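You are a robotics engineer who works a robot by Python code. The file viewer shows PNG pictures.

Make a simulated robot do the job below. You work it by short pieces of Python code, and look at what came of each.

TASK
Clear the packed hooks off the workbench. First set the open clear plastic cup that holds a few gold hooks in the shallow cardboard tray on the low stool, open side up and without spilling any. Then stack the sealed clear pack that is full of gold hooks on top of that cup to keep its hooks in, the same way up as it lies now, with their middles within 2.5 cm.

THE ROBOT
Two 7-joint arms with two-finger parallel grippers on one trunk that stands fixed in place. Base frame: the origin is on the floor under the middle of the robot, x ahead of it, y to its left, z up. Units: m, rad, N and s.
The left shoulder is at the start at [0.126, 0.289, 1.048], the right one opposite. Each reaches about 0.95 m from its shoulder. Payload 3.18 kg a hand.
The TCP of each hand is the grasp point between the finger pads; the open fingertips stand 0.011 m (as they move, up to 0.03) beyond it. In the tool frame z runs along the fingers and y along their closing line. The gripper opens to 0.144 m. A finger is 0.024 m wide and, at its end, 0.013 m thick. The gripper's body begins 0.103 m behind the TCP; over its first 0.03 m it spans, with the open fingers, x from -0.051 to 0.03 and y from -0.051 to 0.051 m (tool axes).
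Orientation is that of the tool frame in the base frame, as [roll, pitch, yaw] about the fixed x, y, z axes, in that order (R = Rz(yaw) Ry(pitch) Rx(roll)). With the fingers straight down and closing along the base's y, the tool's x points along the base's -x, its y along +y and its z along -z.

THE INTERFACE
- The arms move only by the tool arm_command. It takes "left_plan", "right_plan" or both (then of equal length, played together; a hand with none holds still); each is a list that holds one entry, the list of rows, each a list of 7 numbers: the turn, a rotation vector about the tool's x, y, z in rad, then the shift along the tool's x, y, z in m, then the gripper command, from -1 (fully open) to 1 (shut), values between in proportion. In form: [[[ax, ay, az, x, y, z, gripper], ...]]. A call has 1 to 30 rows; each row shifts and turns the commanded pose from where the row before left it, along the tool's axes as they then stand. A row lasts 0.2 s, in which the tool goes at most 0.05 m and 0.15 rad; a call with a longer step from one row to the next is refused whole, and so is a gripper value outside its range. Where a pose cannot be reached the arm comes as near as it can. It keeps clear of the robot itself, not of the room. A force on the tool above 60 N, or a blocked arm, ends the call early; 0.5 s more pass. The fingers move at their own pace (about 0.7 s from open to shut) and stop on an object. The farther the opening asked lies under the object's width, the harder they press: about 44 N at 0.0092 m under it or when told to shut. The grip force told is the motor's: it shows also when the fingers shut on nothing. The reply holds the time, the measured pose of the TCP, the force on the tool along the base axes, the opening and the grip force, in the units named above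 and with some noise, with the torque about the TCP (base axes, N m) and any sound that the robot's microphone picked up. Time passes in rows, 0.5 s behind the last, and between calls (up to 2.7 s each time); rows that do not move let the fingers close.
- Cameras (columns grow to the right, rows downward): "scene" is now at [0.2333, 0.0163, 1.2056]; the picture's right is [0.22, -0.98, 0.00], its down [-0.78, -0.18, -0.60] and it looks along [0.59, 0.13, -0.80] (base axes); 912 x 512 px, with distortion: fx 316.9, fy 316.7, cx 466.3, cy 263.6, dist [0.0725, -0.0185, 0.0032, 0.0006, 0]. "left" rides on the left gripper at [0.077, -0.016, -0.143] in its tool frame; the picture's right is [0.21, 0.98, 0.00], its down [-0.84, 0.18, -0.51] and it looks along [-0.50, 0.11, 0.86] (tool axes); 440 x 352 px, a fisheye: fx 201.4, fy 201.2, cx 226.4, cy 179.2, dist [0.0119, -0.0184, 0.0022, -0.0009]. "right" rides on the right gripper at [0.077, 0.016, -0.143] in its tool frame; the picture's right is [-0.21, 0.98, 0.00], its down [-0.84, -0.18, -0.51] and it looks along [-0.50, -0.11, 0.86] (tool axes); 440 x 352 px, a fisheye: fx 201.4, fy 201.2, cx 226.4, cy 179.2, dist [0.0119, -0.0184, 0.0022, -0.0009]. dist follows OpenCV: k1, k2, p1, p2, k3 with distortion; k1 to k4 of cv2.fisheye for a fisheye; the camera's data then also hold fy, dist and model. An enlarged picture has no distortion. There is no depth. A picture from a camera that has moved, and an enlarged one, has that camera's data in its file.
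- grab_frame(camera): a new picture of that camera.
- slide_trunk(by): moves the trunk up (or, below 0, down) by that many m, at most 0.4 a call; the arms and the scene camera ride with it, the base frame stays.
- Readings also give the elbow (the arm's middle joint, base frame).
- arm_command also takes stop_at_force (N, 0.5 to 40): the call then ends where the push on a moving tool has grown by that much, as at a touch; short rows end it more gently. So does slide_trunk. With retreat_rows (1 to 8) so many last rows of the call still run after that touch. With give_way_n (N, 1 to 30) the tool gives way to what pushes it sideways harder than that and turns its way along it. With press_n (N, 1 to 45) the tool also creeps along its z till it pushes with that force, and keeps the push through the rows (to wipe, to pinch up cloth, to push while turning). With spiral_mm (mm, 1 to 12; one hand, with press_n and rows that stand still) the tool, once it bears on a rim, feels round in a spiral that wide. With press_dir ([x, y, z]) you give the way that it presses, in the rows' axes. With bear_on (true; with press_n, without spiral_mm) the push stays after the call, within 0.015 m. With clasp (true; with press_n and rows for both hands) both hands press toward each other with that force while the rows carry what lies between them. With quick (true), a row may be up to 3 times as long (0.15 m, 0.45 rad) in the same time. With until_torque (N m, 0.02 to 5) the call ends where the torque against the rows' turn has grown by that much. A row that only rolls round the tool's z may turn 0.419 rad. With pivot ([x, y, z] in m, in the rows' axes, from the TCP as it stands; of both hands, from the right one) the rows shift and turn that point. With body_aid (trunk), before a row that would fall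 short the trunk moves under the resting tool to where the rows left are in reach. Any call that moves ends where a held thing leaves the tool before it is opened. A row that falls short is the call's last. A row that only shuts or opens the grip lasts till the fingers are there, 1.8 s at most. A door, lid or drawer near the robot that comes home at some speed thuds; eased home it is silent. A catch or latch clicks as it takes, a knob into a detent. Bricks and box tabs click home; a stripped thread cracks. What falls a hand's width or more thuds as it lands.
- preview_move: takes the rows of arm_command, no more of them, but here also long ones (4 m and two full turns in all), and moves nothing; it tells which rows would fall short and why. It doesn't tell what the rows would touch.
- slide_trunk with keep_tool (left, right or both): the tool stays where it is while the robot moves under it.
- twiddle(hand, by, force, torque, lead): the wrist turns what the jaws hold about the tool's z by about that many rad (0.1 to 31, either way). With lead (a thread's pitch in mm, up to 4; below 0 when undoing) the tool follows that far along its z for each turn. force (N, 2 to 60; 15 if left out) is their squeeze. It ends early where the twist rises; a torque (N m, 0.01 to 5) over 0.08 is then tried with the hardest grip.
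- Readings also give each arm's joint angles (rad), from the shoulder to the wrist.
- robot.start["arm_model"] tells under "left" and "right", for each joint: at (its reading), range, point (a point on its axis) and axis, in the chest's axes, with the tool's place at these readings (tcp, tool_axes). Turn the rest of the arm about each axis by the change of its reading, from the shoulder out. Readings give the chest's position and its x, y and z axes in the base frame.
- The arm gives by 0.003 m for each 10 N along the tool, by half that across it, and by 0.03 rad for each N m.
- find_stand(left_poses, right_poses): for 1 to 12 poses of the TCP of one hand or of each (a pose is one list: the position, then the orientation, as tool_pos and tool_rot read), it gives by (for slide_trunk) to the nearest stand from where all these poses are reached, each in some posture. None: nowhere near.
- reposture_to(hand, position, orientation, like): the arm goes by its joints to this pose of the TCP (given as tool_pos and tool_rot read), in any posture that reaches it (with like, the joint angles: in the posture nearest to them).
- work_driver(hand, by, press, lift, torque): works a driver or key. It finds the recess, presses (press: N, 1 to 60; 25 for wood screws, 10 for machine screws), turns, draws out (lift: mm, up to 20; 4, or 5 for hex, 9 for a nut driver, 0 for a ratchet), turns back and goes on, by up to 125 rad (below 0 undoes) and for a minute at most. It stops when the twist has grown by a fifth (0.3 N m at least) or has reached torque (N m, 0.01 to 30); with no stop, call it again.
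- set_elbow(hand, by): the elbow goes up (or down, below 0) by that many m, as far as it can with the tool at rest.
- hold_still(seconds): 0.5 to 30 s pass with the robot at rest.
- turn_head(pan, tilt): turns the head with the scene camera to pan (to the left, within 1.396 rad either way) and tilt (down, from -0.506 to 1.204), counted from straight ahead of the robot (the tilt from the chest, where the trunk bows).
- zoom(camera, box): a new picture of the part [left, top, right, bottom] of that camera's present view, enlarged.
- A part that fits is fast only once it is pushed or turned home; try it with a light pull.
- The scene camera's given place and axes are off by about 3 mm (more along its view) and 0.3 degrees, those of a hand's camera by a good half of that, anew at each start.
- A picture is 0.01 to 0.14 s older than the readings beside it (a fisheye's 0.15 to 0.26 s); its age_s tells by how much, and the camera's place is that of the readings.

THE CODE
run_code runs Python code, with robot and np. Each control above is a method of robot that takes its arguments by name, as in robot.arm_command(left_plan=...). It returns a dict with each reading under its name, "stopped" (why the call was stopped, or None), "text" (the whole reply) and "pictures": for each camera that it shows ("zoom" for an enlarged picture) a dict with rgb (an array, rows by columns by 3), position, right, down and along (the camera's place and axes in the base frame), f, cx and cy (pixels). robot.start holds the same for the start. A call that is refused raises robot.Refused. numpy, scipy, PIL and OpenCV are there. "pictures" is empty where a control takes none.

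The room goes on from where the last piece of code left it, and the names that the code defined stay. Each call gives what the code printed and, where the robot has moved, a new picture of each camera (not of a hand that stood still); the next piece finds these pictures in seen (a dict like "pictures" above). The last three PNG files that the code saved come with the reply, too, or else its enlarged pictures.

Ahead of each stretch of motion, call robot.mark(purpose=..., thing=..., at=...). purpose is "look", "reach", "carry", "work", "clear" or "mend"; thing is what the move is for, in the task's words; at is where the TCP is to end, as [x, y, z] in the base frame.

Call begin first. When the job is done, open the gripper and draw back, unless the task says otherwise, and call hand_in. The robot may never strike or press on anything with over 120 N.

Request:
begin()

```text
The code runs in /workdir/runs/start0.
clock: 0.0
left_tool_pos: [0.4811, 0.408, 0.9746]
left_tool_rot: [3.141, 0.0, 3.141]
left_ft_force: [0.3, -0.9, 1.0]
left_ft_torque: [-0.05, -0.04, 0.01]
left_width: 0.144
left_gripper_force: 0.0
left_joint angles: [2.353, 1.264, -1.499, 2.058, 2.861, -2.459, 1.812]
left_elbow: [0.2563, 0.6257, 1.1035]
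right_tool_pos: [0.4918, -0.0481, 0.9618]
right_tool_rot: [3.141, 0.0, 3.141]
right_ft_force: [-0.2, 0.1, 0.3]
right_ft_torque: [0.01, 0.02, -0.01]
right_width: 0.1436
right_gripper_force: 0.0
right_joint angles: [2.361, 0.346, -1.555, 1.862, -1.796, 1.962, -2.255]
right_elbow: [0.4488, -0.383, 1.1923]
trunk travel left (down, up): [-0.134, 0.236]
chest position: [0.107, -0.0008, 1.055]
chest axes: [[0.9293, -0.0002, -0.3694], [0.0002, 1.0, 0.0], [0.3694, -0.0001, 0.9293]]
head pan, tilt: [0.222, 0.925]
at 0 s; pictures: scene, right, left
```

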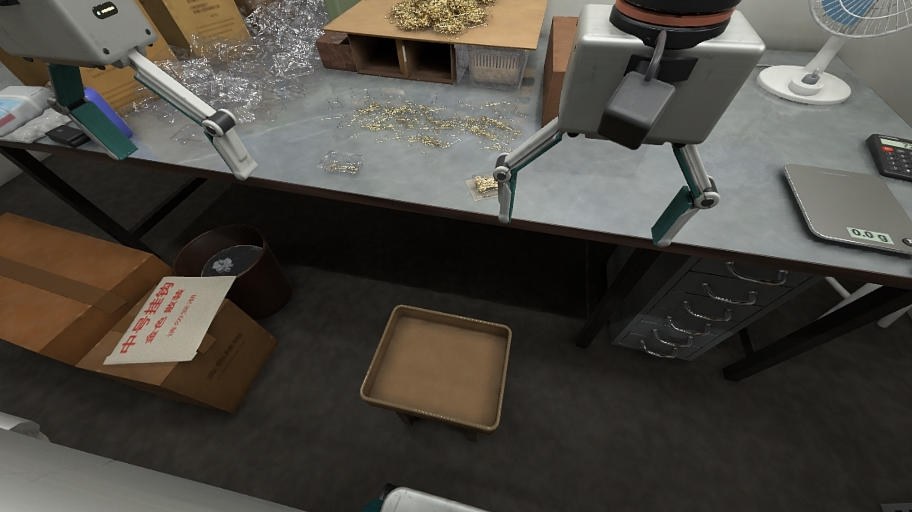

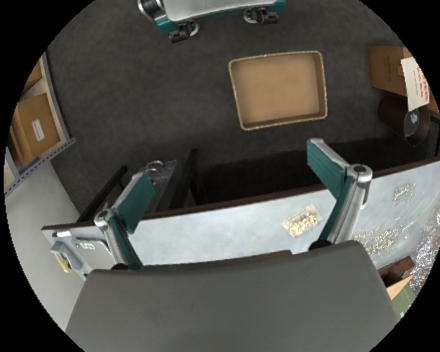

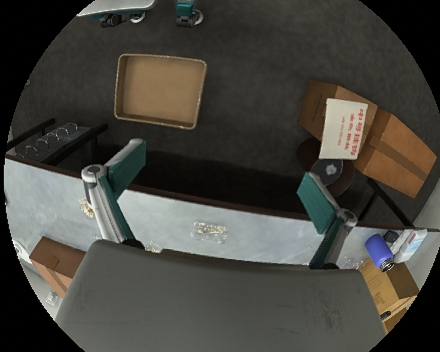

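```python
from PIL import Image
import cv2
S=robot.start
print(S.keys())
for k,p in S['pictures'].items():
    print(k,{a:(b if a!='rgb' else b.shape) for a,b in p.items()})
print(S['arm_model'])
z1=robot.zoom(camera='scene',box=[300,135,380,190])
z2=robot.zoom(camera='scene',box=[450,160,530,215])
z3=robot.zoom(camera='scene',box=[340,285,540,455])
for z in (z1,z2,z3):
    p=z['pictures']['zoom']; print({a:(b if a!='rgb' else b.shape) for a,b in p.items()})
```

```text
dict_keys(['stopped', 'text', 'clock', 'left_tool_pos', 'left_tool_rot', 'left_ft_force', 'left_ft_torque', 'left_width', 'left_gripper_force', 'left_joint angles', 'left_elbow', 'right_tool_pos', 'right_tool_rot', 'right_ft_force', 'right_ft_torque', 'right_width', 'right_gripper_force', 'right_joint angles', 'right_elbow', 'trunk travel left (down, up)', 'chest position', 'chest axes', 'head pan, tilt', 'pictures', 'arm_model'])
scene {'position': array([0.2333, 0.0163, 1.2056]), 'right': array([ 0.2198, -0.9756,  0.    ]), 'down': array([-0.7795, -0.1756, -0.6014]), 'along': array([ 0.5866,  0.1322, -0.799 ]), 'f': 316.9, 'cx': 466.3, 'cy': 263.6, 'fy': 316.7, 'dist': array([ 0.0725, -0.0185,  0.0032,  0.0006,  0.    ]), 'model': 'radial', 'age_s': 0.026, 'rgb': (512, 912, 3)}
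right {'position': array([ 0.417 , -0.0311,  1.1046]), 'right': array([ 2.109e-01,  9.775e-01, -2.000e-04]), 'down': array([ 0.8422, -0.1815,  0.5077]), 'along': array([ 0.4961, -0.1073, -0.8616]), 'f': 201.4, 'cx': 226.4, 'cy': 179.2, 'fy': 201.2, 'dist': array([ 0.0119, -0.0184,  0.0022, -0.0009]), 'model': 'fisheye', 'age_s': 0.177, 'rgb': (352, 440, 3)}
left {'position': array([0.4049, 0.3912, 1.1176]), 'right': array([-2.099e-01,  9.777e-01,  2.000e-04]), 'down': array([0.8429, 0.1809, 0.5068]), 'along': array([ 0.4955,  0.1065, -0.8621]), 'f': 201.4, 'cx': 226.4, 'cy': 179.2, 'fy': 201.2, 'dist': array([ 0.0119, -0.0184,  0.0022, -0.0009]), 'model': 'fisheye', 'age_s': 0.227, 'rgb': (352, 440, 3)}
{'left': {'at': [2.35323, 1.26344, -1.49959, 2.05722, 2.8599, -2.45987, 1.81095], 'range': [[-1.15192, 2.96706], [-0.40143, 2.56563], [-2.56563, 2.56563], [0.03491, 2.51327], [-2.86234, 2.86234], [-2.86234, 2.86234], [-3.00197, 3.00197]], 'point': [[0.02, 0.2156, 0.0], [0.02, 0.2886, 0.0], [0.0435, 0.3927, 0.0233], [0.1177, 0.6261, 0.1002], [0.1812, 0.5714, 0.1744], [0.2844, 0.4087, 0.2971], [0.3047, 0.4086, 0.246]], 'axis': [[0.0, -1.0, 0.0], [-0.705, 0.0, 0.7093], [-0.2146, -0.9531, -0.2133], [0.7512, -0.0215, -0.6597], [-0.4515, 0.7124, -0.5373], [-0.9666, 0.2054, 0.1535], [-0.3698, 0.0003, 0.9291]], 'slides': [False, False, False, False, False, False, False], 'tcp': [0.3772, 0.4086, 0.0639], 'tool_axes': [[-0.9291, -0.0009, -0.3698], [-0.0008, 1.0, -0.0006], [0.3698, -0.0003, -0.9291]]}, 'right': {'at': [2.36056, 0.34488, -1.55491, 1.86192, -1.79682, 1.9614, -2.25514], 'range': [[-1.15192, 2.96706], [-0.40143, 2.56563], [-2.56563, 2.56563], [0.03491, 2.51327], [-2.86234, 2.86234], [-2.86234, 2.86234], [-3.00197, 3.00197]], 'point': [[0.02, -0.2156, 0.0], [0.02, -0.2886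, 0.0], [0.0924, -0.3255, 0.073], [0.2683, -0.3822, 0.2511], [0.2931, -0.2766, 0.2787], [0.2992, -0.0485, 0.2898], [0.3196, -0.0485, 0.2387]], 'axis': [[0.0, -1.0, 0.0], [0.7102, 0.0, -0.704], [0.6625, -0.3382, 0.6683], [-0.7139, -0.0149, 0.7001], [0.027, 0.9984, 0.0488], [-0.4385, 0.5477, -0.7126], [0.3694, 0.0, -0.9293]], 'slides': [False, False, False, False, False, False, False], 'tcp': [0.392, -0.0484, 0.0566], 'tool_axes': [[-0.9293, 0.0004, -0.3694], [0.0004, 1.0, 0.0002], [0.3694, 0.0, -0.9293]]}}
{'position': array([0.2333, 0.0163, 1.2056]), 'right': array([ 0.2198, -0.9756,  0.    ]), 'down': array([-0.7795, -0.1756, -0.6014]), 'along': array([ 0.5866,  0.1322, -0.799 ]), 'f': 2977.6, 'cx': 1623.3, 'cy': 1196.0, 'age_s': 0.026, 'rgb': (514, 912, 3)}
{'position': array([0.2333, 0.0163, 1.2056]), 'right': array([ 0.2198, -0.9756,  0.    ]), 'down': array([-0.7795, -0.1756, -0.6014]), 'along': array([ 0.5866,  0.1322, -0.799 ]), 'f': 2977.6, 'cx': 234.5, 'cy': 969.3, 'age_s': 0.026, 'rgb': (514, 912, 3)}
{'position': array([0.2333, 0.0163, 1.2056]), 'right': array([ 0.2198, -0.9756,  0.    ]), 'down': array([-0.7795, -0.1756, -0.6014]), 'along': array([ 0.5866,  0.1322, -0.799 ]), 'f': 985.8, 'cx': 536.2, 'cy': -65.4, 'age_s': 0.026, 'rgb': (514, 912, 3)}
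at 0 s; pictures: 002_zoom.png, 003_zoom.png, 004_zoom.png
```

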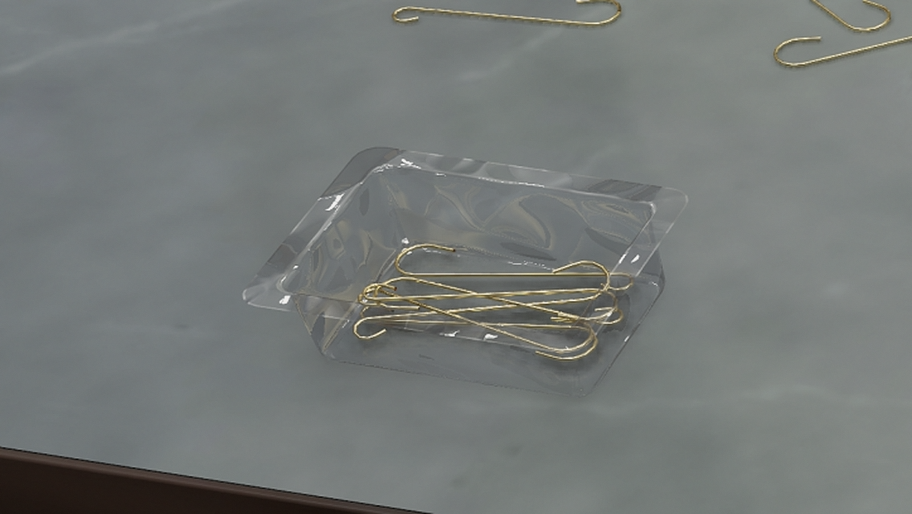

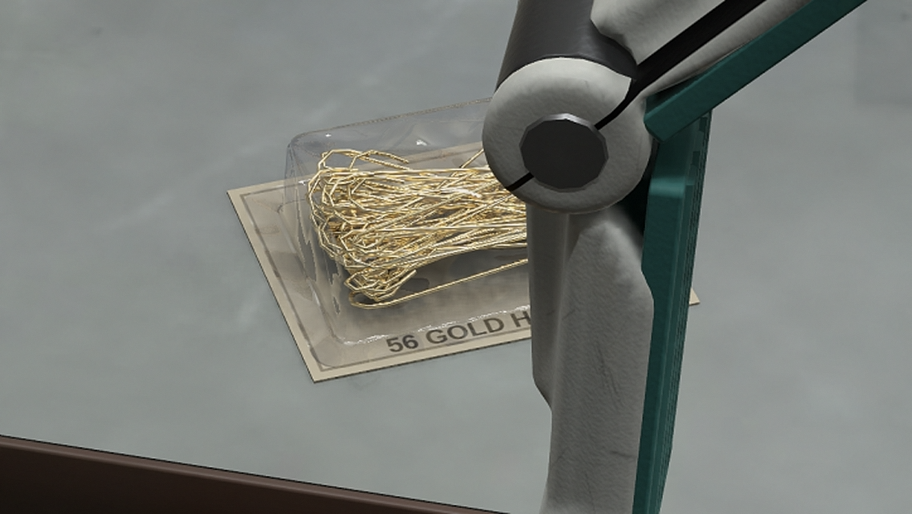

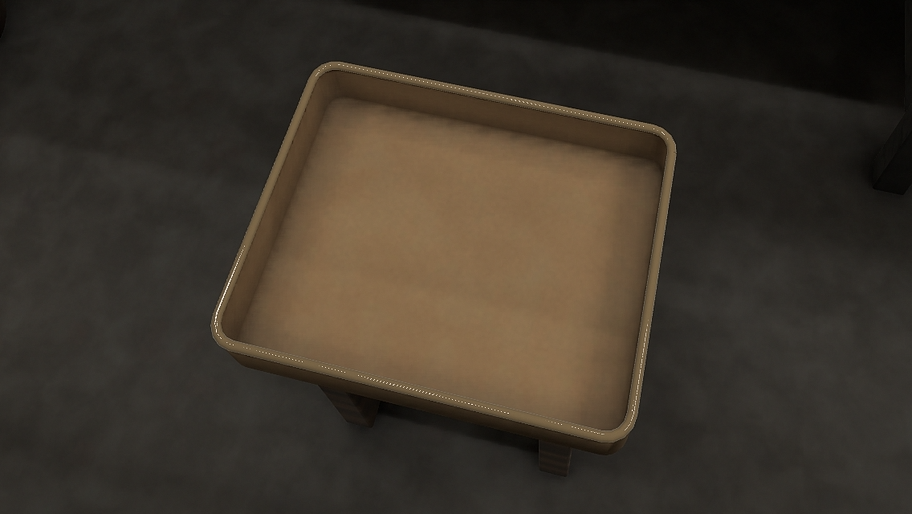

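```python
Z={'sc':z1['pictures']['zoom'],'sp':z2['pictures']['zoom'],'st':z3['pictures']['zoom']}
Z['lc']=robot.zoom(camera='left',box=[180,208,240,256])['pictures']['zoom']
Z['rp']=robot.zoom(camera='right',box=[271,197,331,245])['pictures']['zoom']
Z['rc']=robot.zoom(camera='right',box=[374,168,434,216])['pictures']['zoom']
for k in ('lc','rp','rc'):
    p=Z[k]; print({a:(b if a!='rgb' else b.shape) for a,b in p.items()})
```

```text
{'position': array([0.4049, 0.3912, 1.1176]), 'right': array([-2.099e-01,  9.777e-01,  2.000e-04]), 'down': array([0.8429, 0.1809, 0.5068]), 'along': array([ 0.4955,  0.1065, -0.8621]), 'f': 1384.7, 'cx': 341.2, 'cy': -162.7, 'age_s': 0.227, 'rgb': (440, 440, 3)}
{'position': array([ 0.417 , -0.0311,  1.1046]), 'right': array([ 2.109e-01,  9.775e-01, -2.000e-04]), 'down': array([ 0.8422, -0.1815,  0.5077]), 'along': array([ 0.4961, -0.1073, -0.8616]), 'f': 1193.2, 'cx': -269.3, 'cy': -57.5, 'age_s': 0.177, 'rgb': (440, 440, 3)}
{'position': array([ 0.417 , -0.0311,  1.1046]), 'right': array([ 2.109e-01,  9.775e-01, -2.000e-04]), 'down': array([ 0.8422, -0.1815,  0.5077]), 'along': array([ 0.4961, -0.1073, -0.8616]), 'f': 524.9, 'cx': -472.1, 'cy': 163.0, 'age_s': 0.177, 'rgb': (440, 440, 3)}
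at 0 s; pictures: 005_zoom.png, 006_zoom.png, 007_zoom.png
```

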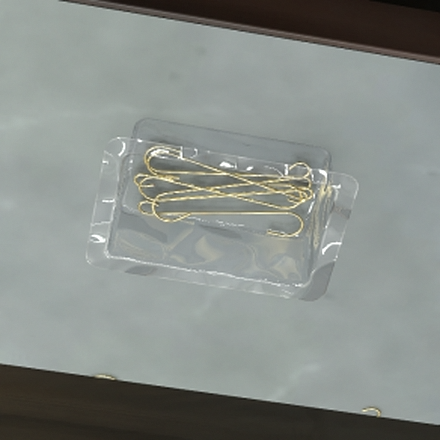

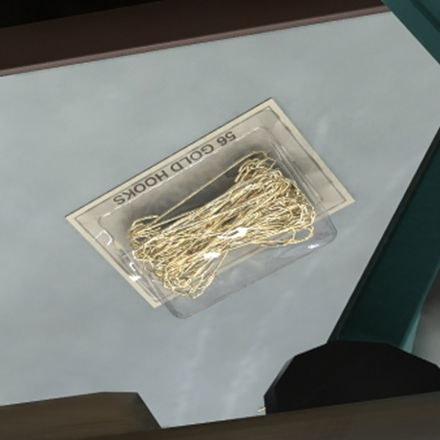

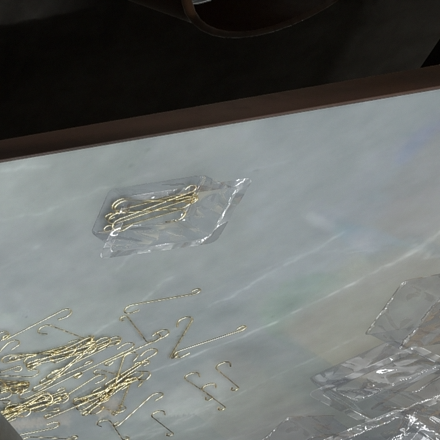

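```python
Z['lt']=robot.zoom(camera='left',box=[100,42,220,138])['pictures']['zoom']
Z['rt']=robot.zoom(camera='right',box=[218,42,338,138])['pictures']['zoom']
Z['lp']=robot.zoom(camera='left',box=[60,185,120,233])['pictures']['zoom']
for k in ('lt','rt','lp'):
    p=Z[k]; print({a:(b if a!='rgb' else b.shape) for a,b in p.items()})
```

```text
{'position': array([0.4049, 0.3912, 1.1176]), 'right': array([-2.099e-01,  9.777e-01,  2.000e-04]), 'down': array([0.8429, 0.1809, 0.5068]), 'along': array([ 0.4955,  0.1065, -0.8621]), 'f': 503.3, 'cx': 455.9, 'cy': 519.8, 'age_s': 0.227, 'rgb': (440, 440, 3)}
{'position': array([ 0.417 , -0.0311,  1.1046]), 'right': array([ 2.109e-01,  9.775e-01, -2.000e-04]), 'down': array([ 0.8422, -0.1815,  0.5077]), 'along': array([ 0.4961, -0.1073, -0.8616]), 'f': 541.8, 'cx': 26.7, 'cy': 530.2, 'age_s': 0.177, 'rgb': (440, 440, 3)}
{'position': array([0.4049, 0.3912, 1.1176]), 'right': array([-2.099e-01,  9.777e-01,  2.000e-04]), 'down': array([0.8429, 0.1809, 0.5068]), 'along': array([ 0.4955,  0.1065, -0.8621]), 'f': 810.8, 'cx': 912.2, 'cy': 59.2, 'age_s': 0.227, 'rgb': (440, 440, 3)}
at 0 s; pictures: 008_zoom.png, 009_zoom.png, 010_zoom.png
```

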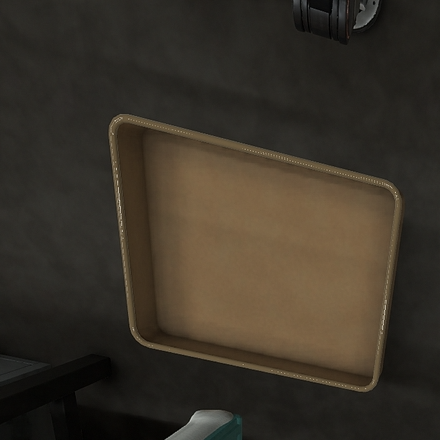

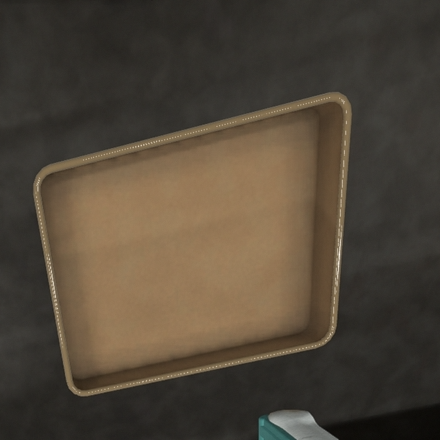

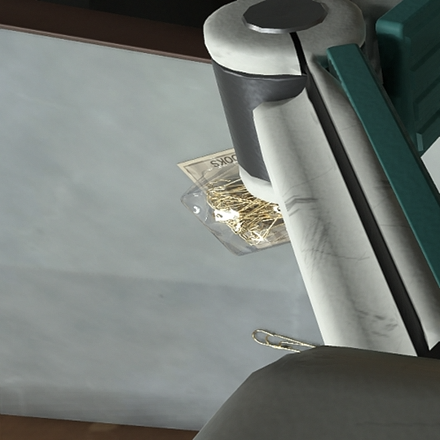

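```python
np.set_printoptions(precision=4,suppress=True)
def ray(p,u,v):
    if 'dist' in p and p.get('model'):
        K=np.array([[p['f'],0,p['cx']],[0,p.get('fy',p['f']),p['cy']],[0,0,1]])
        pt=np.array([[[u,v]]],float)
        if p['model']=='fisheye': x,y=cv2.fisheye.undistortPoints(pt,K,np.array(p['dist'],float))[0,0]
        else: x,y=cv2.undistortPoints(pt,K,np.array(p['dist'],float))[0,0]
    else:
        x,y=(u-p['cx'])/p['f'],(v-p['cy'])/p['f']
    d=p['right']*x+p['down']*y+p['along']
    return np.array(p['position']),d/np.linalg.norm(d)
def tri(*obs):
    A=np.zeros((3,3));b=np.zeros(3);rs=[]
    for p,u,v in obs:
        o,d=ray(p,u,v);M=np.eye(3)-np.outer(d,d);A+=M;b+=M@o;rs.append((o,M))
    X=np.linalg.solve(A,b)
    return X,np.array([np.linalg.norm(M@(X-o)) for o,M in rs])
def onz(p,u,v,z):
    o,d=ray(p,u,v);return o+d*(z-o[2])/d[2]
def proj(p,X):
    r=np.array(X)-p['position'];z=r@p['along']
    return np.array([p['cx']+p['f']*(r@p['right'])/z,p['cy']+p['f']*(r@p['down'])/z])
print('pack')
print(tri((Z['sp'],227,191),(Z['rp'],355,201)))
print(tri((Z['sp'],314,382),(Z['rp'],272,97)))
print(tri((Z['sp'],699,303),(Z['rp'],65,217),(Z['lp'],176,165)))
print('cup')
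print(tri((Z['sc'],368,143),(Z['lc'],325,303)))
print(tri((Z['sc'],695,191),(Z['lc'],84,264),(Z['rc'],98,258)))
print(tri((Z['sc'],238,302),(Z['lc'],362,176),(Z['rc'],254,176)))
print('tray')
print(tri((Z['st'],322,66),(Z['lt'],372,388),(Z['rt'],330,343)))
print(tri((Z['st'],668,133),(Z['lt'],137,341),(Z['rt'],75,392)))
print(tri((Z['st'],624,435),(Z['lt'],115,119),(Z['rt'],39,173)))
print(tri((Z['st'],217,338),(Z['lt'],397,189),(Z['rt'],345,98)))
def up(k,s,name,box=None):
    im=Image.fromarray(Z[k]['rgb'])
    if box: im=im.crop(box)
    im=im.resize((int(im.width*s),int(im.height*s)),Image.BICUBIC); im.save(name)
up('lc',3,'a.png',(60,90,390,330)); up('rp',3,'b.png',(50,80,380,340)); up('sc',2,'c.png',(220,120,720,420))
```

```text
pack
(array([0.7947, 0.144 , 0.7471]), array([0.002, 0.002]))
(array([0.7306, 0.1093, 0.7504]), array([0.0016, 0.0016]))
(array([0.7851, 0.0301, 0.7403]), array([0.0034, 0.0013, 0.0021]))
cup
(array([0.8087, 0.471 , 0.7638]), array([0.0028, 0.0028]))
(array([0.8089, 0.3815, 0.762 ]), array([0.0038, 0.0026, 0.0016]))
(array([0.744 , 0.4711, 0.7622]), array([0.0029, 0.002 , 0.0012]))
tray
(array([0.6362, 0.3147, 0.3895]), array([0.0011, 0.0044, 0.0035]))
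(array([ 0.6351, -0.0122,  0.3923]), array([0.0038, 0.0018, 0.0024]))
(array([ 0.3862, -0.0126,  0.3903]), array([0.0042, 0.0017, 0.0027]))
(array([0.3863, 0.3131, 0.3881]), array([0.0025, 0.0023, 0.0022]))
at 0 s; pictures: a.png, b.png, c.png
```

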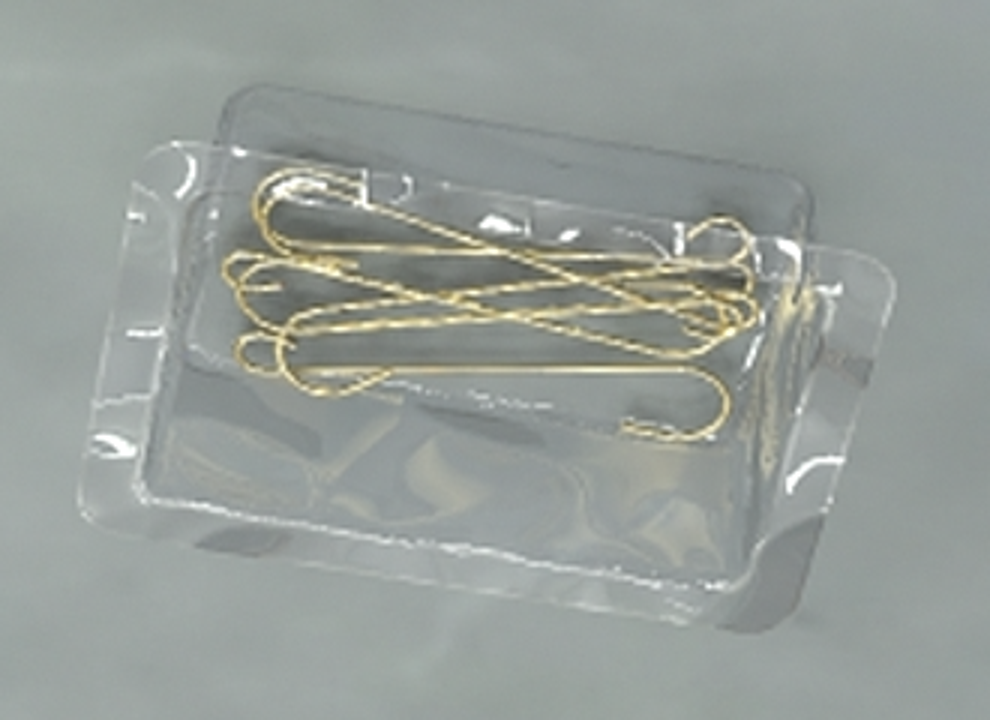

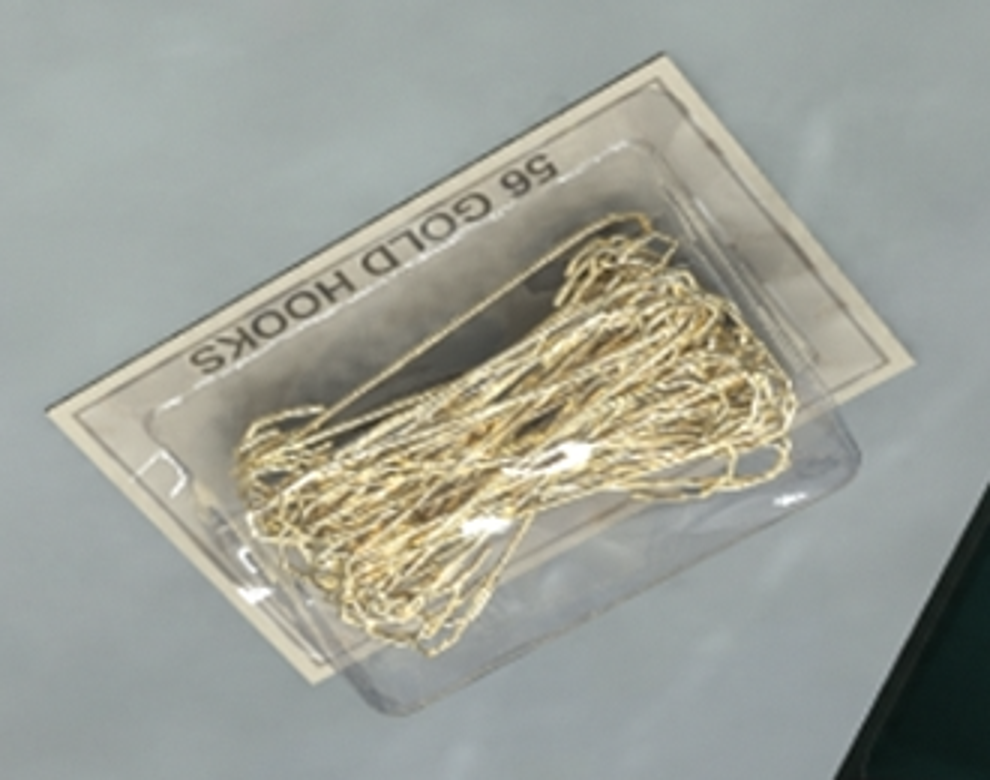

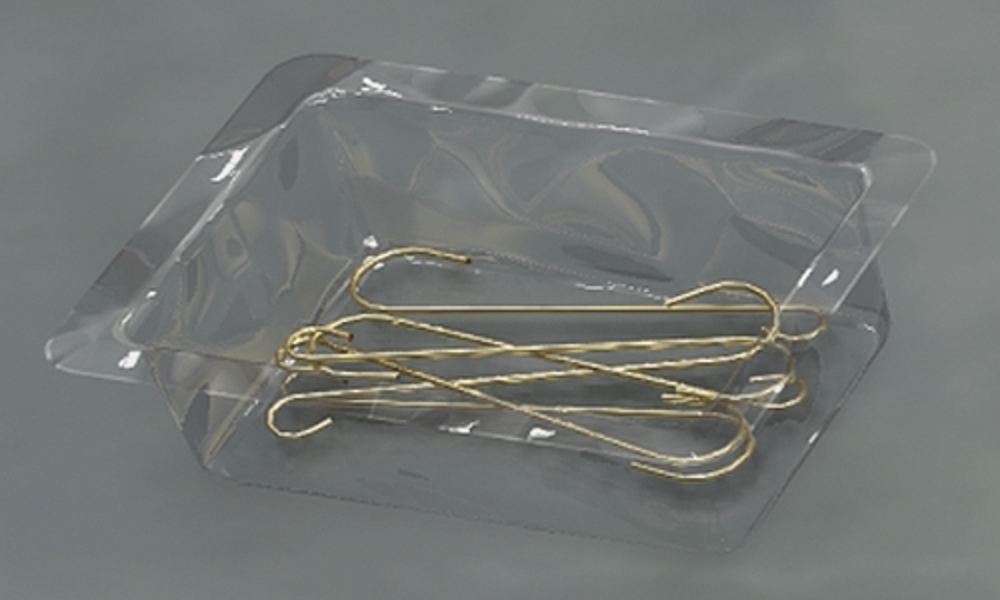

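```python
from scipy.spatial.transform import Rotation as Rot
def Rdown(yaw=0,tilt=0):
    R0=np.diag([-1.,1,-1])
    return Rot.from_euler('z',yaw).as_matrix()@Rot.from_euler('y',-tilt).as_matrix()@R0
def rpy(R): return list(Rot.from_matrix(R).as_euler('xyz'))
def pose(p,R): return [float(x) for x in list(p)+rpy(R)]
def fs(**k):
    try:
        r=robot.find_stand(**k); return r['text']
    except robot.Refused as e: return 'refused '+str(e)
ya=np.radians(34.5)
print('L cup',fs(left_poses=[pose([0.776,0.426,0.772],Rdown()),pose([0.776,0.426,0.85],Rdown())]))
print('L tray',fs(left_poses=[pose([0.5,0.15,0.37],Rdown())]))
print('L pack',fs(left_poses=[pose([0.79,0.087,0.772],Rdown(ya)),pose([0.79,0.087,0.84],Rdown(ya))]))
print('L pack2',fs(left_poses=[pose([0.79,0.087,0.772],Rdown(ya-np.pi/2)),pose([0.79,0.087,0.84],Rdown(ya-np.pi/2))]))
print('R pack',fs(right_poses=[pose([0.79,0.087,0.772],Rdown(ya)),pose([0.79,0.087,0.84],Rdown(ya))]))
for t in (10,15,20,25,30):
    print('R pack tilt',t,fs(right_poses=[pose([0.79,0.087,0.772],Rdown(ya,np.radians(t))),pose([0.79,0.087,0.84],Rdown(ya,np.radians(t)))]))
print('R tray',fs(right_poses=[pose([0.5,0.15,0.39],Rdown())]))
print('R tray',fs(right_poses=[pose([0.5,0.10,0.39],Rdown())]))
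print('all',fs(left_poses=[pose([0.776,0.426,0.772],Rdown()),pose([0.5,0.15,0.37],Rdown())],right_poses=[pose([0.79,0.087,0.772],Rdown(ya)),pose([0.5,0.15,0.39],Rdown())]))
for zz in (0.735,0.74,0.745):
    print(zz,[onz(Z['rp'],*uv,zz)[:2] for uv in [(271.5,97),(64.5,216.5),(154,308.5),(355.5,201)]])
    print(zz,[onz(Z['sp'],*uv,zz)[:2] for uv in [(314,382),(699,303),(227,191)]])
print('edge',onz(Z['sc'],0,447,.74),onz(Z['sp'],0,435,.74),onz(Z['lc'],62,0,.74),onz(Z['rp'],0,77,.74))
```

```text
L cup by: -0.1
L tray by: -0.1
L pack by: -0.1
L pack2 by: -0.1
R pack by: None
R pack tilt 10 by: None
R pack tilt 15 by: None
R pack tilt 20 by: None
R pack tilt 25 by: -0.1
R pack tilt 30 by: -0.1
R tray by: None
R tray by: -0.1
all by: None
0.735 [array([0.7424, 0.1139]), array([0.7883, 0.0306]), array([0.8512, 0.0651]), array([0.8049, 0.1485])]
0.735 [array([0.7494, 0.1137]), array([0.7966, 0.03  ]), array([0.8124, 0.1487])]
0.74 [array([0.738 , 0.1119]), array([0.7833, 0.0298]), array([0.8453, 0.0638]), array([0.7997, 0.146 ])]
0.74 [array([0.744 , 0.1126]), array([0.7906, 0.0298]), array([0.8063, 0.1473])]
0.745 [array([0.7336, 0.11  ]), array([0.7783, 0.029 ]), array([0.8394, 0.0625]), array([0.7944, 0.1436])]
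0.745 [array([0.7385, 0.1116]), array([0.7846, 0.0297]), array([0.8001, 0.1459])]
edge [0.7098 0.5254 0.74  ] [0.7111 0.1784 0.74  ] [0.7045 0.3586 0.74  ] [0.7065 0.011  0.74  ]
at 0 s; pictures: scene
```

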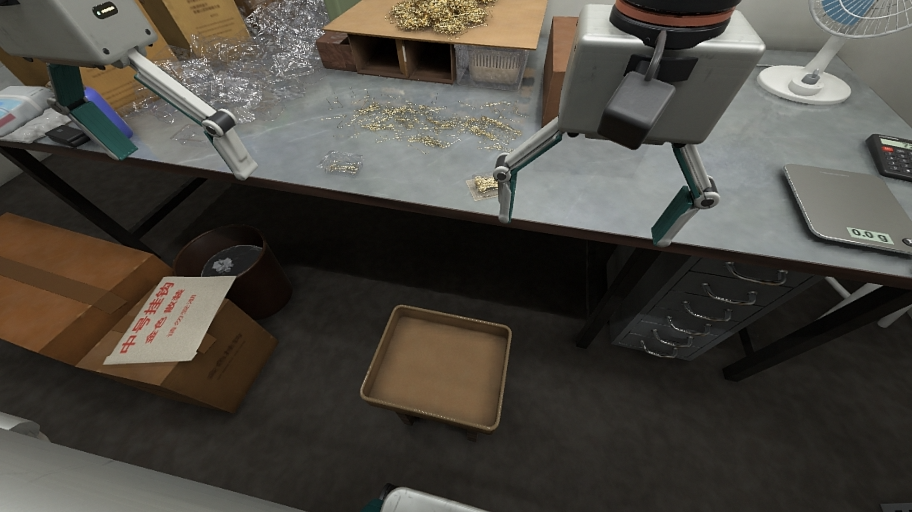

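```python
for x in (0.80,0.82,0.84,0.86):
    print('pack',x,fs(left_poses=[pose([x,0.087,0.772],Rdown(ya)),pose([x,0.087,0.84],Rdown(ya))]))
for z in (0.35,0.32,0.29,0.26):
    print('tray',z,fs(left_poses=[pose([0.5,0.18,z],Rdown())]))
def g_of(w): return float(np.clip(1-2*w/0.144,-1,1))
def rows_from(p0,R0,poses):
    rows=[];p=np.array(p0,float);R=R0
    for q,Q,w in poses:
        rv=Rot.from_matrix(R.T@Q).as_rotvec(); s=R.T@(np.array(q)-p)
        rows.append([float(x) for x in list(rv)+list(s)]+[g_of(w)]);p=np.array(q,float);R=Q
    return rows
def cur(r,h='left'):
    return np.array(r[h+'_tool_pos']),Rot.from_euler('xyz',r[h+'_tool_rot']).as_matrix()
p0,R0=cur(S)
r=robot.preview_move(left_plan=[rows_from(p0,R0,[([0.70,0.426,0.86],Rdown(0.5),0.12)])]);print(r['text'])
a=robot.zoom(camera='scene',box=[480,100,740,260])['pictures']['zoom'];Z['sg']=a
a=robot.zoom(camera='scene',box=[30,30,290,190])['pictures']['zoom'];Z['sgl']=a
```

```text
pack 0.8 by: -0.1
pack 0.82 by: None
pack 0.84 by: None
pack 0.86 by: None
tray 0.35 by: -0.1
tray 0.32 by: -0.1
tray 0.29 by: -0.1
tray 0.26 by: -0.1
every row is in reach
at 0 s; pictures: scene, 034_zoom.png, 035_zoom.png
```

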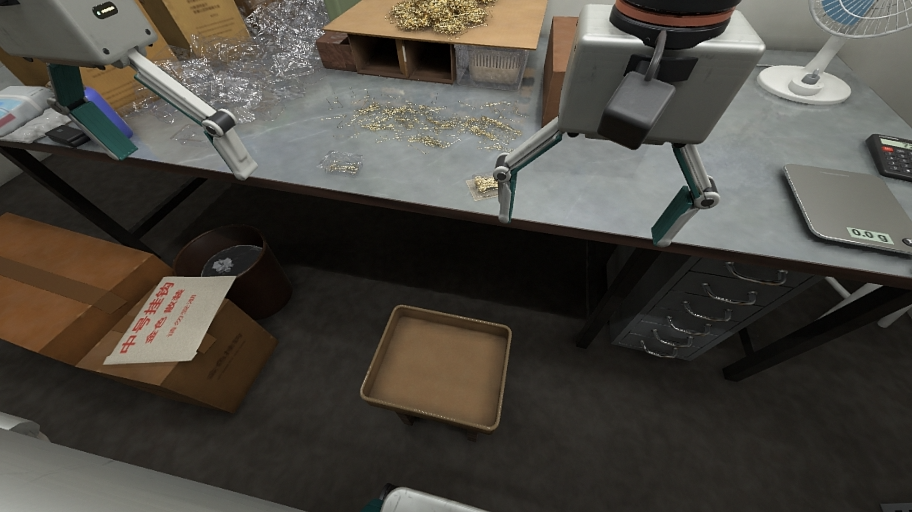

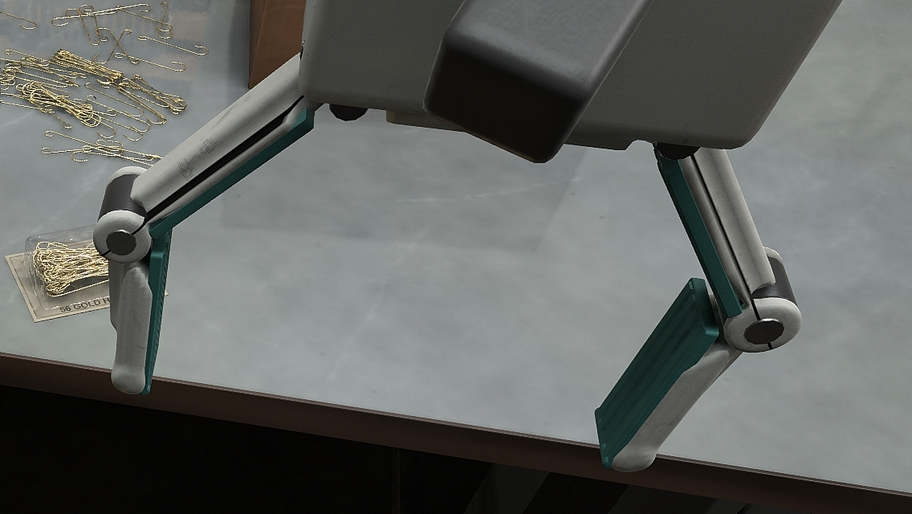

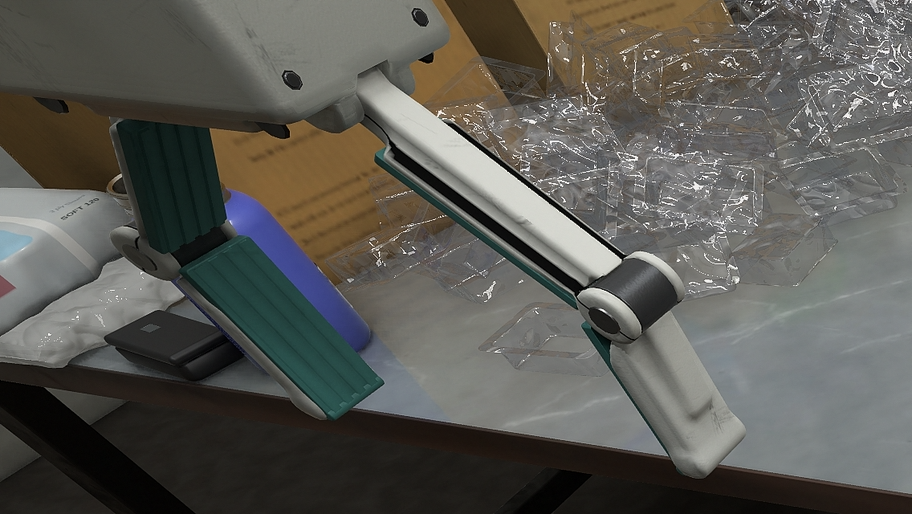

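```python
pr,Rr=cur(S,'right')
def ontoolx(p,u,v,pt,Rt,x):
    o,d=ray(p,u,v);o=Rt.T@(o-pt);d=Rt.T@d;return o+d*(x-o[0])/d[0]
for uv,x in [((121,241),.014),((764,331),.014),((151,393),.012),((603,467),.012),((170,232),.012),((706,333),.012),((300,97),.012),((147,217),.012),((690,160),.012),((752,308),.012)]:
    print(uv,ontoolx(Z['sg'],*uv,pr,Rr,x))
```

```text
(121, 241) [ 0.014   0.086  -0.0564]
(764, 331) [ 0.014  -0.0861 -0.0567]
(151, 393) [0.012  0.0708 0.0042]
(603, 467) [ 0.012  -0.0728  0.0049]
(170, 232) [ 0.012   0.0726 -0.0603]
(706, 333) [ 0.012  -0.0745 -0.0518]
(300, 97) [ 0.012   0.0462 -0.1047]
(147, 217) [ 0.012   0.0796 -0.0642]
(690, 160) [ 0.012  -0.046  -0.1007]
(752, 308) [ 0.012  -0.0807 -0.0618]
at 0 s; pictures: none, as the robot has not moved
```

```python
def tip(w): 
    s=(w/2+0.014-0.0347)/0.079; return 0.03-0.079*(1-np.sqrt(1-s*s))
robot.mark(purpose='reach',thing='open clear plastic cup',at=[0.776,0.426,0.775])
r=robot.slide_trunk(by=-0.1);print(r['text']);last=r
p0,R0=cur(r)
print(robot.preview_move(left_plan=[rows_from(p0,R0,[([0.77,0.426,0.84],Rdown(),0.12),([0.776,0.426,0.775],Rdown(),0.12),([0.776,0.426,0.82],Rdown(),0.12),([0.56,0.3,0.81],Rdown(),0.12),([0.50,0.2,0.6],Rdown(),0.12),([0.50,0.18,0.37],Rdown(),0.12),([0.52,0.18,0.8],Rdown(0.3),0.12),([0.79,0.087,0.83],Rdown(ya),0.12),([0.79,0.087,0.775],Rdown(ya),0.12)])])['text'])
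```

```text
clock: 2.0
left_tool_pos: [0.4923, 0.4088, 0.8098]
left_tool_rot: [-3.14, -0.191, -3.141]
left_ft_force: [0.4, 0.5, -0.2]
left_ft_torque: [0.0, 0.02, 0.01]
left_width: 0.144
left_gripper_force: 0.1
left_joint angles: [2.923, 1.318, -1.873, 2.152, 2.854, -2.337, 1.73]
left_elbow: [0.2956, 0.6337, 0.996]
right_tool_pos: [0.4928, -0.0493, 0.863]
right_tool_rot: [-3.137, -0.001, 3.141]
right_ft_force: [0.7, -0.4, -0.3]
right_ft_torque: [-0.04, 0.01, 0.0]
right_width: 0.1436
right_gripper_force: 0.0
right_joint angles: [2.759, 0.349, -1.475, 2.025, -1.747, 1.965, -2.08]
right_elbow: [0.5097, -0.3828, 1.0877]
trunk travel left (down, up): [-0.034, 0.336]
chest position: [0.1757, -0.0, 0.9532]
chest axes: [[0.7234, -0.0001, -0.6904], [0.0, 1.0, -0.0001], [0.6904, 0.0001, 0.7234]]
head pan, tilt: [0.222, 0.925]
the left hand was carried 0.011 m aside
every row is in reach
at 2 s; pictures: scene, right, left
```

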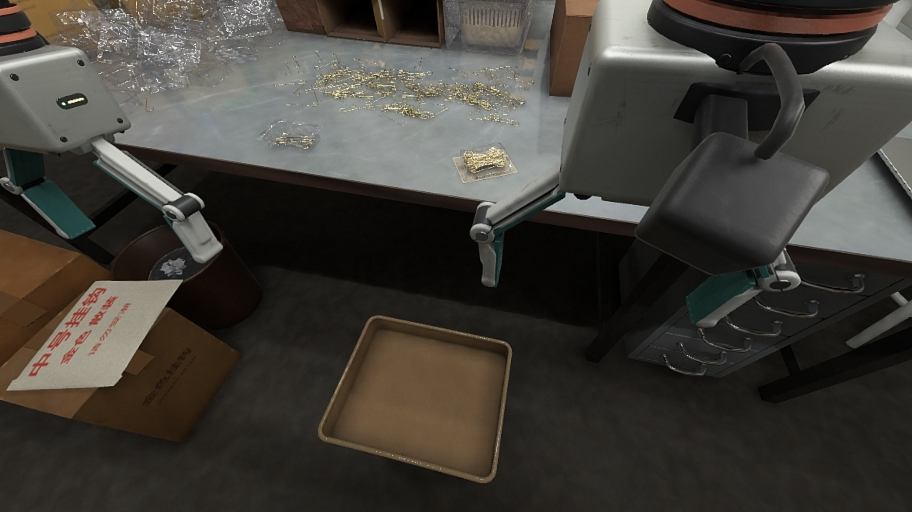

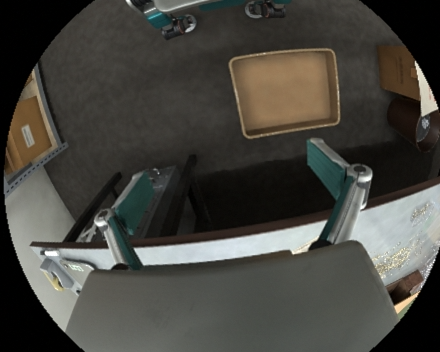

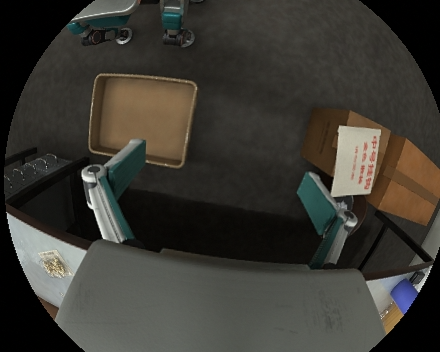

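```python
def zm(k,cam,box):
    Z[k]=robot.zoom(camera=cam,box=[int(b) for b in box])['pictures']['zoom'];return Z[k]
zm('sc2','scene',[245,110,335,160]);zm('sp2','scene',[440,137,530,187]);zm('st2','scene',[300,305,530,490])
print({a:(b if a!='rgb' else b.shape) for a,b in Z['sc2'].items()})
```

```text
{'position': array([0.3376, 0.0164, 1.0763]), 'right': array([ 0.22  , -0.9755,  0.    ]), 'down': array([-0.7799, -0.1758, -0.6007]), 'along': array([ 0.586 ,  0.1322, -0.7995]), 'f': 3271.2, 'cx': 2226.8, 'cy': 1556.2, 'age_s': 0.046, 'rgb': (514, 912, 3)}
at 2 s; pictures: 040_zoom.png, 041_zoom.png, 042_zoom.png
```

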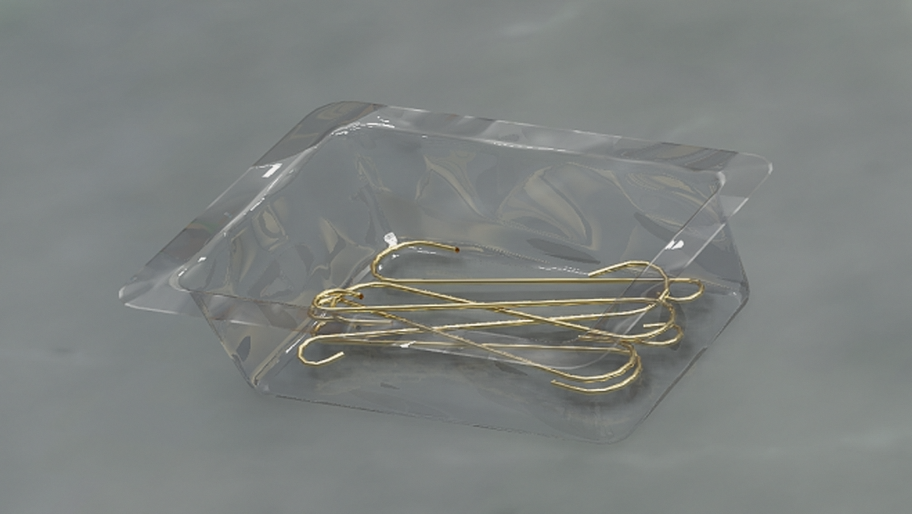

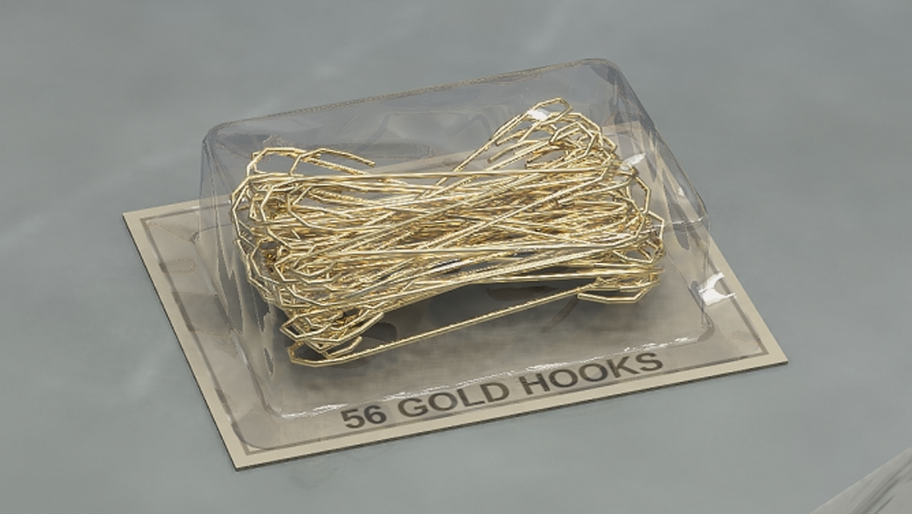

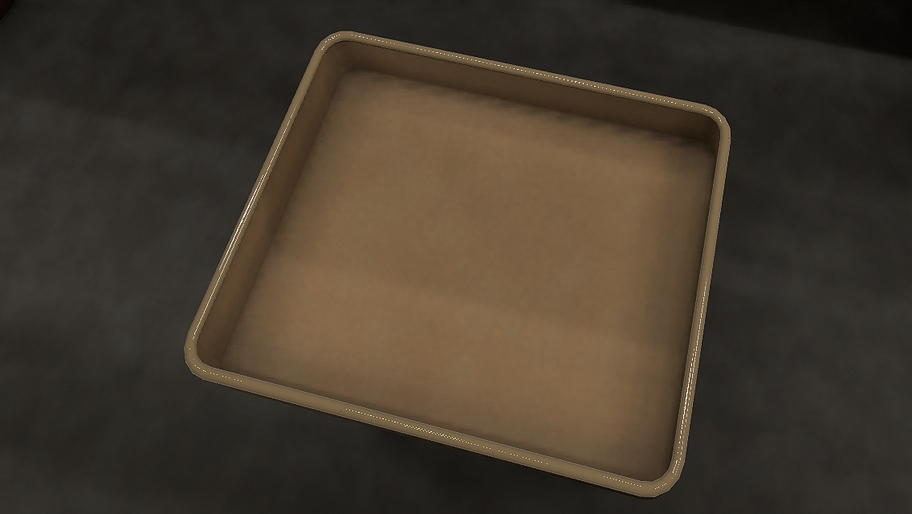

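```python
from scipy.optimize import least_squares
OB={'PFL':[('sp',227,191),('rp',355.3,201),('sp2',122,213)],
'PNL':[('sp',314,381),('rp',271.5,97.5),('sp2',236,468)],
'PNR':[('sp',699,302),('rp',65,217),('lp',176,165),('sp2',789,361)],
'H1':[('sc',454,250),('sc2',458,249),('lc',267.3,233.3)],
'H2':[('sc',536,352),('sc2',552,382),('lc',181.7,150)],
'CFL':[('sc',368,143),('sc2',328,97),('lc',322,303)],
'CFR':[('sc',695,191),('sc2',783,158),('lc',83,264)],
'CNL':[('sc',236,302),('sc2',106,302),('lc',362,176)],
'T1':[('st',322,66),('lt',372,388),('rt',330,343),('st2',331,38)],
'T2':[('st',668,133),('lt',137,341),('rt',75,392),('st2',721,116)],
'T3':[('st',624,435),('lt',115,119),('rt',39,173),('st2',667,486)],
'T4':[('st',217,338),('lt',397,189),('rt',345,98),('st2',193,365)]}
CI={'s':0,'l':1,'r':2}
def corr(p,e):
    A=np.c_[p['right'],p['down'],p['along']];q=dict(p)
    q['position']=p['position']+A@e[:3];B=A@Rot.from_rotvec(e[3:]).as_matrix()
    q['right'],q['down'],q['along']=B.T;return q
def BA(OB,extra=None):
    names=list(OB);X0=np.array([tri(*[(Z[k],u,v) for k,u,v in OB[n]])[0] for n in names])
    sig=np.array([[.003,.003,.005]+[.005]*3,[.0018,.0018,.003]+[.003]*3,[.0018,.0018,.003]+[.003]*3])
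    def f(x):
        E=x[:18].reshape(3,6);X=dict(zip(names,x[18:].reshape(-1,3)));res=list((E/sig).ravel())
        for n in names:
            for k,u,v in OB[n]:
                s=np.hypot(2.5 if n[0] in 'CTB' else 1.0,Z[k]['f']*0.0008)
                res+=list((proj(corr(Z[k],E[CI[k[0]]]),X[n])-[u,v])/s)
        for a,b in (('PFL','PNL'),('PNL','PNR'),('CFL','CFR'),('CFL','CNL')): res.append((X[a][2]-X[b][2])/0.0003)
        return np.array(res)
    s=least_squares(f,np.r_[np.zeros(18),X0.ravel()],x_scale=0.003)
    sd=np.sqrt(np.diag(np.linalg.inv(s.jac.T@s.jac)))
    print('cost',s.cost,len(s.fun)-len(s.x));E=s.x[:18].reshape(3,6);print(E)
    X=dict(zip(names,s.x[18:].reshape(-1,3)))
    for i,n in enumerate(names): print(n,X[n],sd[18+3*i:21+3*i])
    return E,X
E,X=BA(OB)
def C(k): return corr(Z[k],E[CI[k[0]]])
```

```text
cost 6.3264599650633375 50
[[-0.0008  0.0011  0.0032 -0.0043 -0.0008  0.0043]
 [-0.      0.0006 -0.0006 -0.0006  0.      0.001 ]
 [-0.0004 -0.0002 -0.0005 -0.0001 -0.0003 -0.003 ]]
PFL [0.7998 0.1465 0.7389] [0.0029 0.0018 0.0027]
PNL [0.7385 0.1124 0.7389] [0.0026 0.0016 0.0027]
PNR [0.7842 0.03   0.7389] [0.0027 0.0016 0.0027]
H1 [0.7971 0.4469 0.7424] [0.0028 0.0022 0.0026]
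H2 [0.7626 0.4086 0.7428] [0.0026 0.002  0.0025]
CFL [0.8093 0.4703 0.7615] [0.0028 0.0023 0.0025]
CFR [0.8078 0.3812 0.7615] [0.0028 0.002  0.0025]
CNL [0.7435 0.4711 0.7615] [0.0026 0.0022 0.0025]
T1 [0.6355 0.3159 0.3836] [0.0037 0.0034 0.0077]
T2 [ 0.6341 -0.0119  0.3894] [0.0036 0.0022 0.0073]
T3 [ 0.3854 -0.0128  0.3871] [0.0022 0.0022 0.0062]
T4 [0.3848 0.3134 0.3827] [0.0022 0.0029 0.0064]
at 2 s; pictures: none, as the robot has not moved
```

```python
from scipy.interpolate import BSpline
from scipy.spatial.transform import Slerp
def curve(ctrl):
    c=np.array(ctrl,float);k=min(3,len(c)-1);n=len(c)
    t=np.r_[np.zeros(k),np.linspace(0,1,n-k+1),np.ones(k)]
    P=BSpline(t,c,k)(np.linspace(0,1,1000));s=np.r_[0,np.cumsum(np.linalg.norm(np.diff(P,axis=0),axis=1))]
    return P,s
def timing(n,ramp=0.35):
    t=np.linspace(0,1,1001);v=np.minimum(1,np.minimum(t,1-t)/ramp);v=np.sin(v*np.pi/2)
    s=np.r_[0,np.cumsum((v[1:]+v[:-1])/2)];s/=s[-1];return np.interp(np.arange(1,n+1)/n,t,s)
def path(p0,R0,ctrl,R1,w0,w1,n,rspan=(0,1),wspan=(0,1)):
    P,s=curve([p0]+list(ctrl));sl=Slerp([0,1],Rot.from_matrix([R0,R1]));out=[]
    for u in timing(n):
        q=np.array([np.interp(u*s[-1],s,P[:,i]) for i in range(3)])
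        a=np.clip((u-rspan[0])/(rspan[1]-rspan[0]),0,1);b=np.clip((u-wspan[0])/(wspan[1]-wspan[0]),0,1)
        out.append((q,sl(a).as_matrix(),w0+(w1-w0)*b))
    return out
def brief(r):
    print('\n'.join(l for l in r['text'].split('\n') if not l.startswith(('right_','chest axes','head','trunk travel'))),'| stopped',r['stopped'])
def go(ctrl,R1,w0,w1,n,dry=False,rspan=(0,1),wspan=(0,1),**kw):
    global last
    p0,R0=cur(last);ps=path(p0,R0,ctrl,R1,w0,w1,n,rspan,wspan);rows=rows_from(p0,R0,ps)
    A=np.array(rows);print('max step',np.linalg.norm(A[:,3:6],axis=1).max(),np.linalg.norm(A[:,:3],axis=1).max())
    t=robot.preview_move(left_plan=[rows])['text'];print(t)
    if dry:
        for q,_,w in ps: print(q,round(w,4))
        return
    if 'every row is in reach' not in t: print('NOT RUN');return
    last=robot.arm_command(left_plan=[rows],**kw);brief(last)
yc=np.radians(-0.8)
robot.mark(purpose='reach',thing='open clear plastic cup',at=[0.776,0.426,0.772])
go([[0.62,0.418,0.85],[0.76,0.426,0.86],[0.7756,0.426,0.815]],Rdown(yc),0.144,0.115,11)
```

```text
max step 0.036251625699886256 0.023356633811746904
every row is in reach
clock: 4.8
left_tool_pos: [0.7752, 0.4264, 0.8156]
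left_tool_rot: [3.14, -0.004, 3.126]
left_ft_force: [0.0, -0.4, 0.3]
left_ft_torque: [-0.02, -0.02, -0.01]
left_width: 0.115
left_gripper_force: 0.1
left_joint angles: [2.498, 0.791, -1.478, 1.182, 2.428, -2.281, 1.213]
left_elbow: [0.4639, 0.5268, 0.9875]
left joints allow a turn about the tool's z of: [4.538, -2.094]
chest position: [0.1753, -0.0001, 0.9531] | stopped None
at 5 s; pictures: scene, left
```

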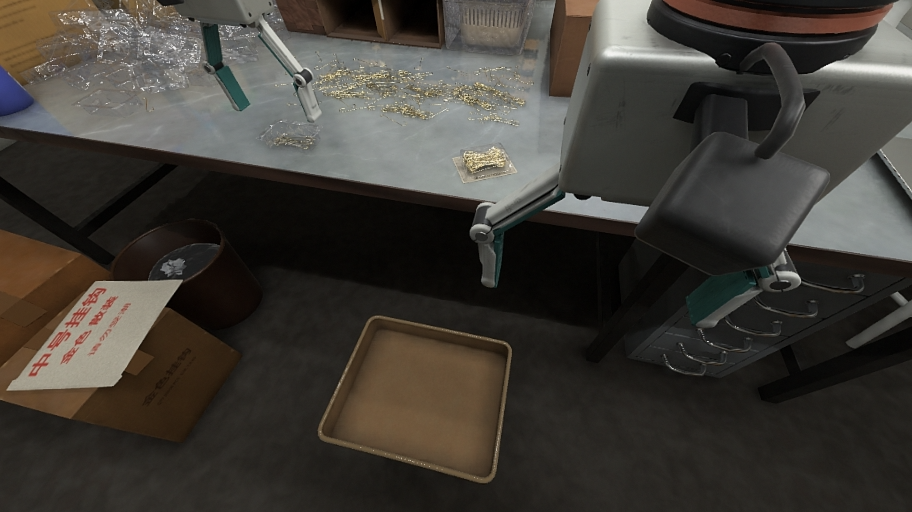

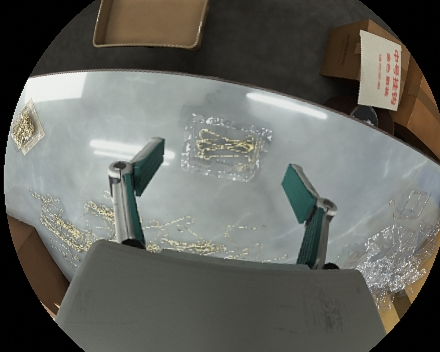

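```python
zm('lc3','left',[172,95,282,200]);zm('lp3','left',[5,95,55,160]);zm('sc3','scene',[195,60,355,160])
def rect(c,hx,hy,yaw,z):
    Rz=Rot.from_euler('z',yaw).as_matrix()
    return [np.array([c[0],c[1],z])+Rz@np.array([a*hx,b*hy,0]) for a,b in ((1,1),(1,-1),(-1,-1),(-1,1))]
def overlay(k,polys,name,s=2):
    im=cv2.resize(Z[k]['rgb'],None,fx=s,fy=s,interpolation=cv2.INTER_CUBIC).copy()
    for P in polys:
        for q in P:
            u=proj(C(k),q)*s;cv2.drawMarker(im,(int(u[0]),int(u[1])),(255,0,0),cv2.MARKER_CROSS,12,1)
    Image.fromarray(im).save(name)
overlay('lc3',[rect([.7756,.426],.033,.0446,yc,.7615),[X['H1'],X['H2']]],'a.png')
overlay('lp3',[[X['PFL'],X['PNL'],X['PNR']]],'b.png')
pl,Rl=cur(last)
overlay('sc3',[[pl+Rl@np.array([a*.012,b*.0575,tip(.115)]) for a in (1,-1) for b in (1,-1)]],'c.png',1)
```

```text
at 5 s; pictures: a.png, b.png, c.png
```

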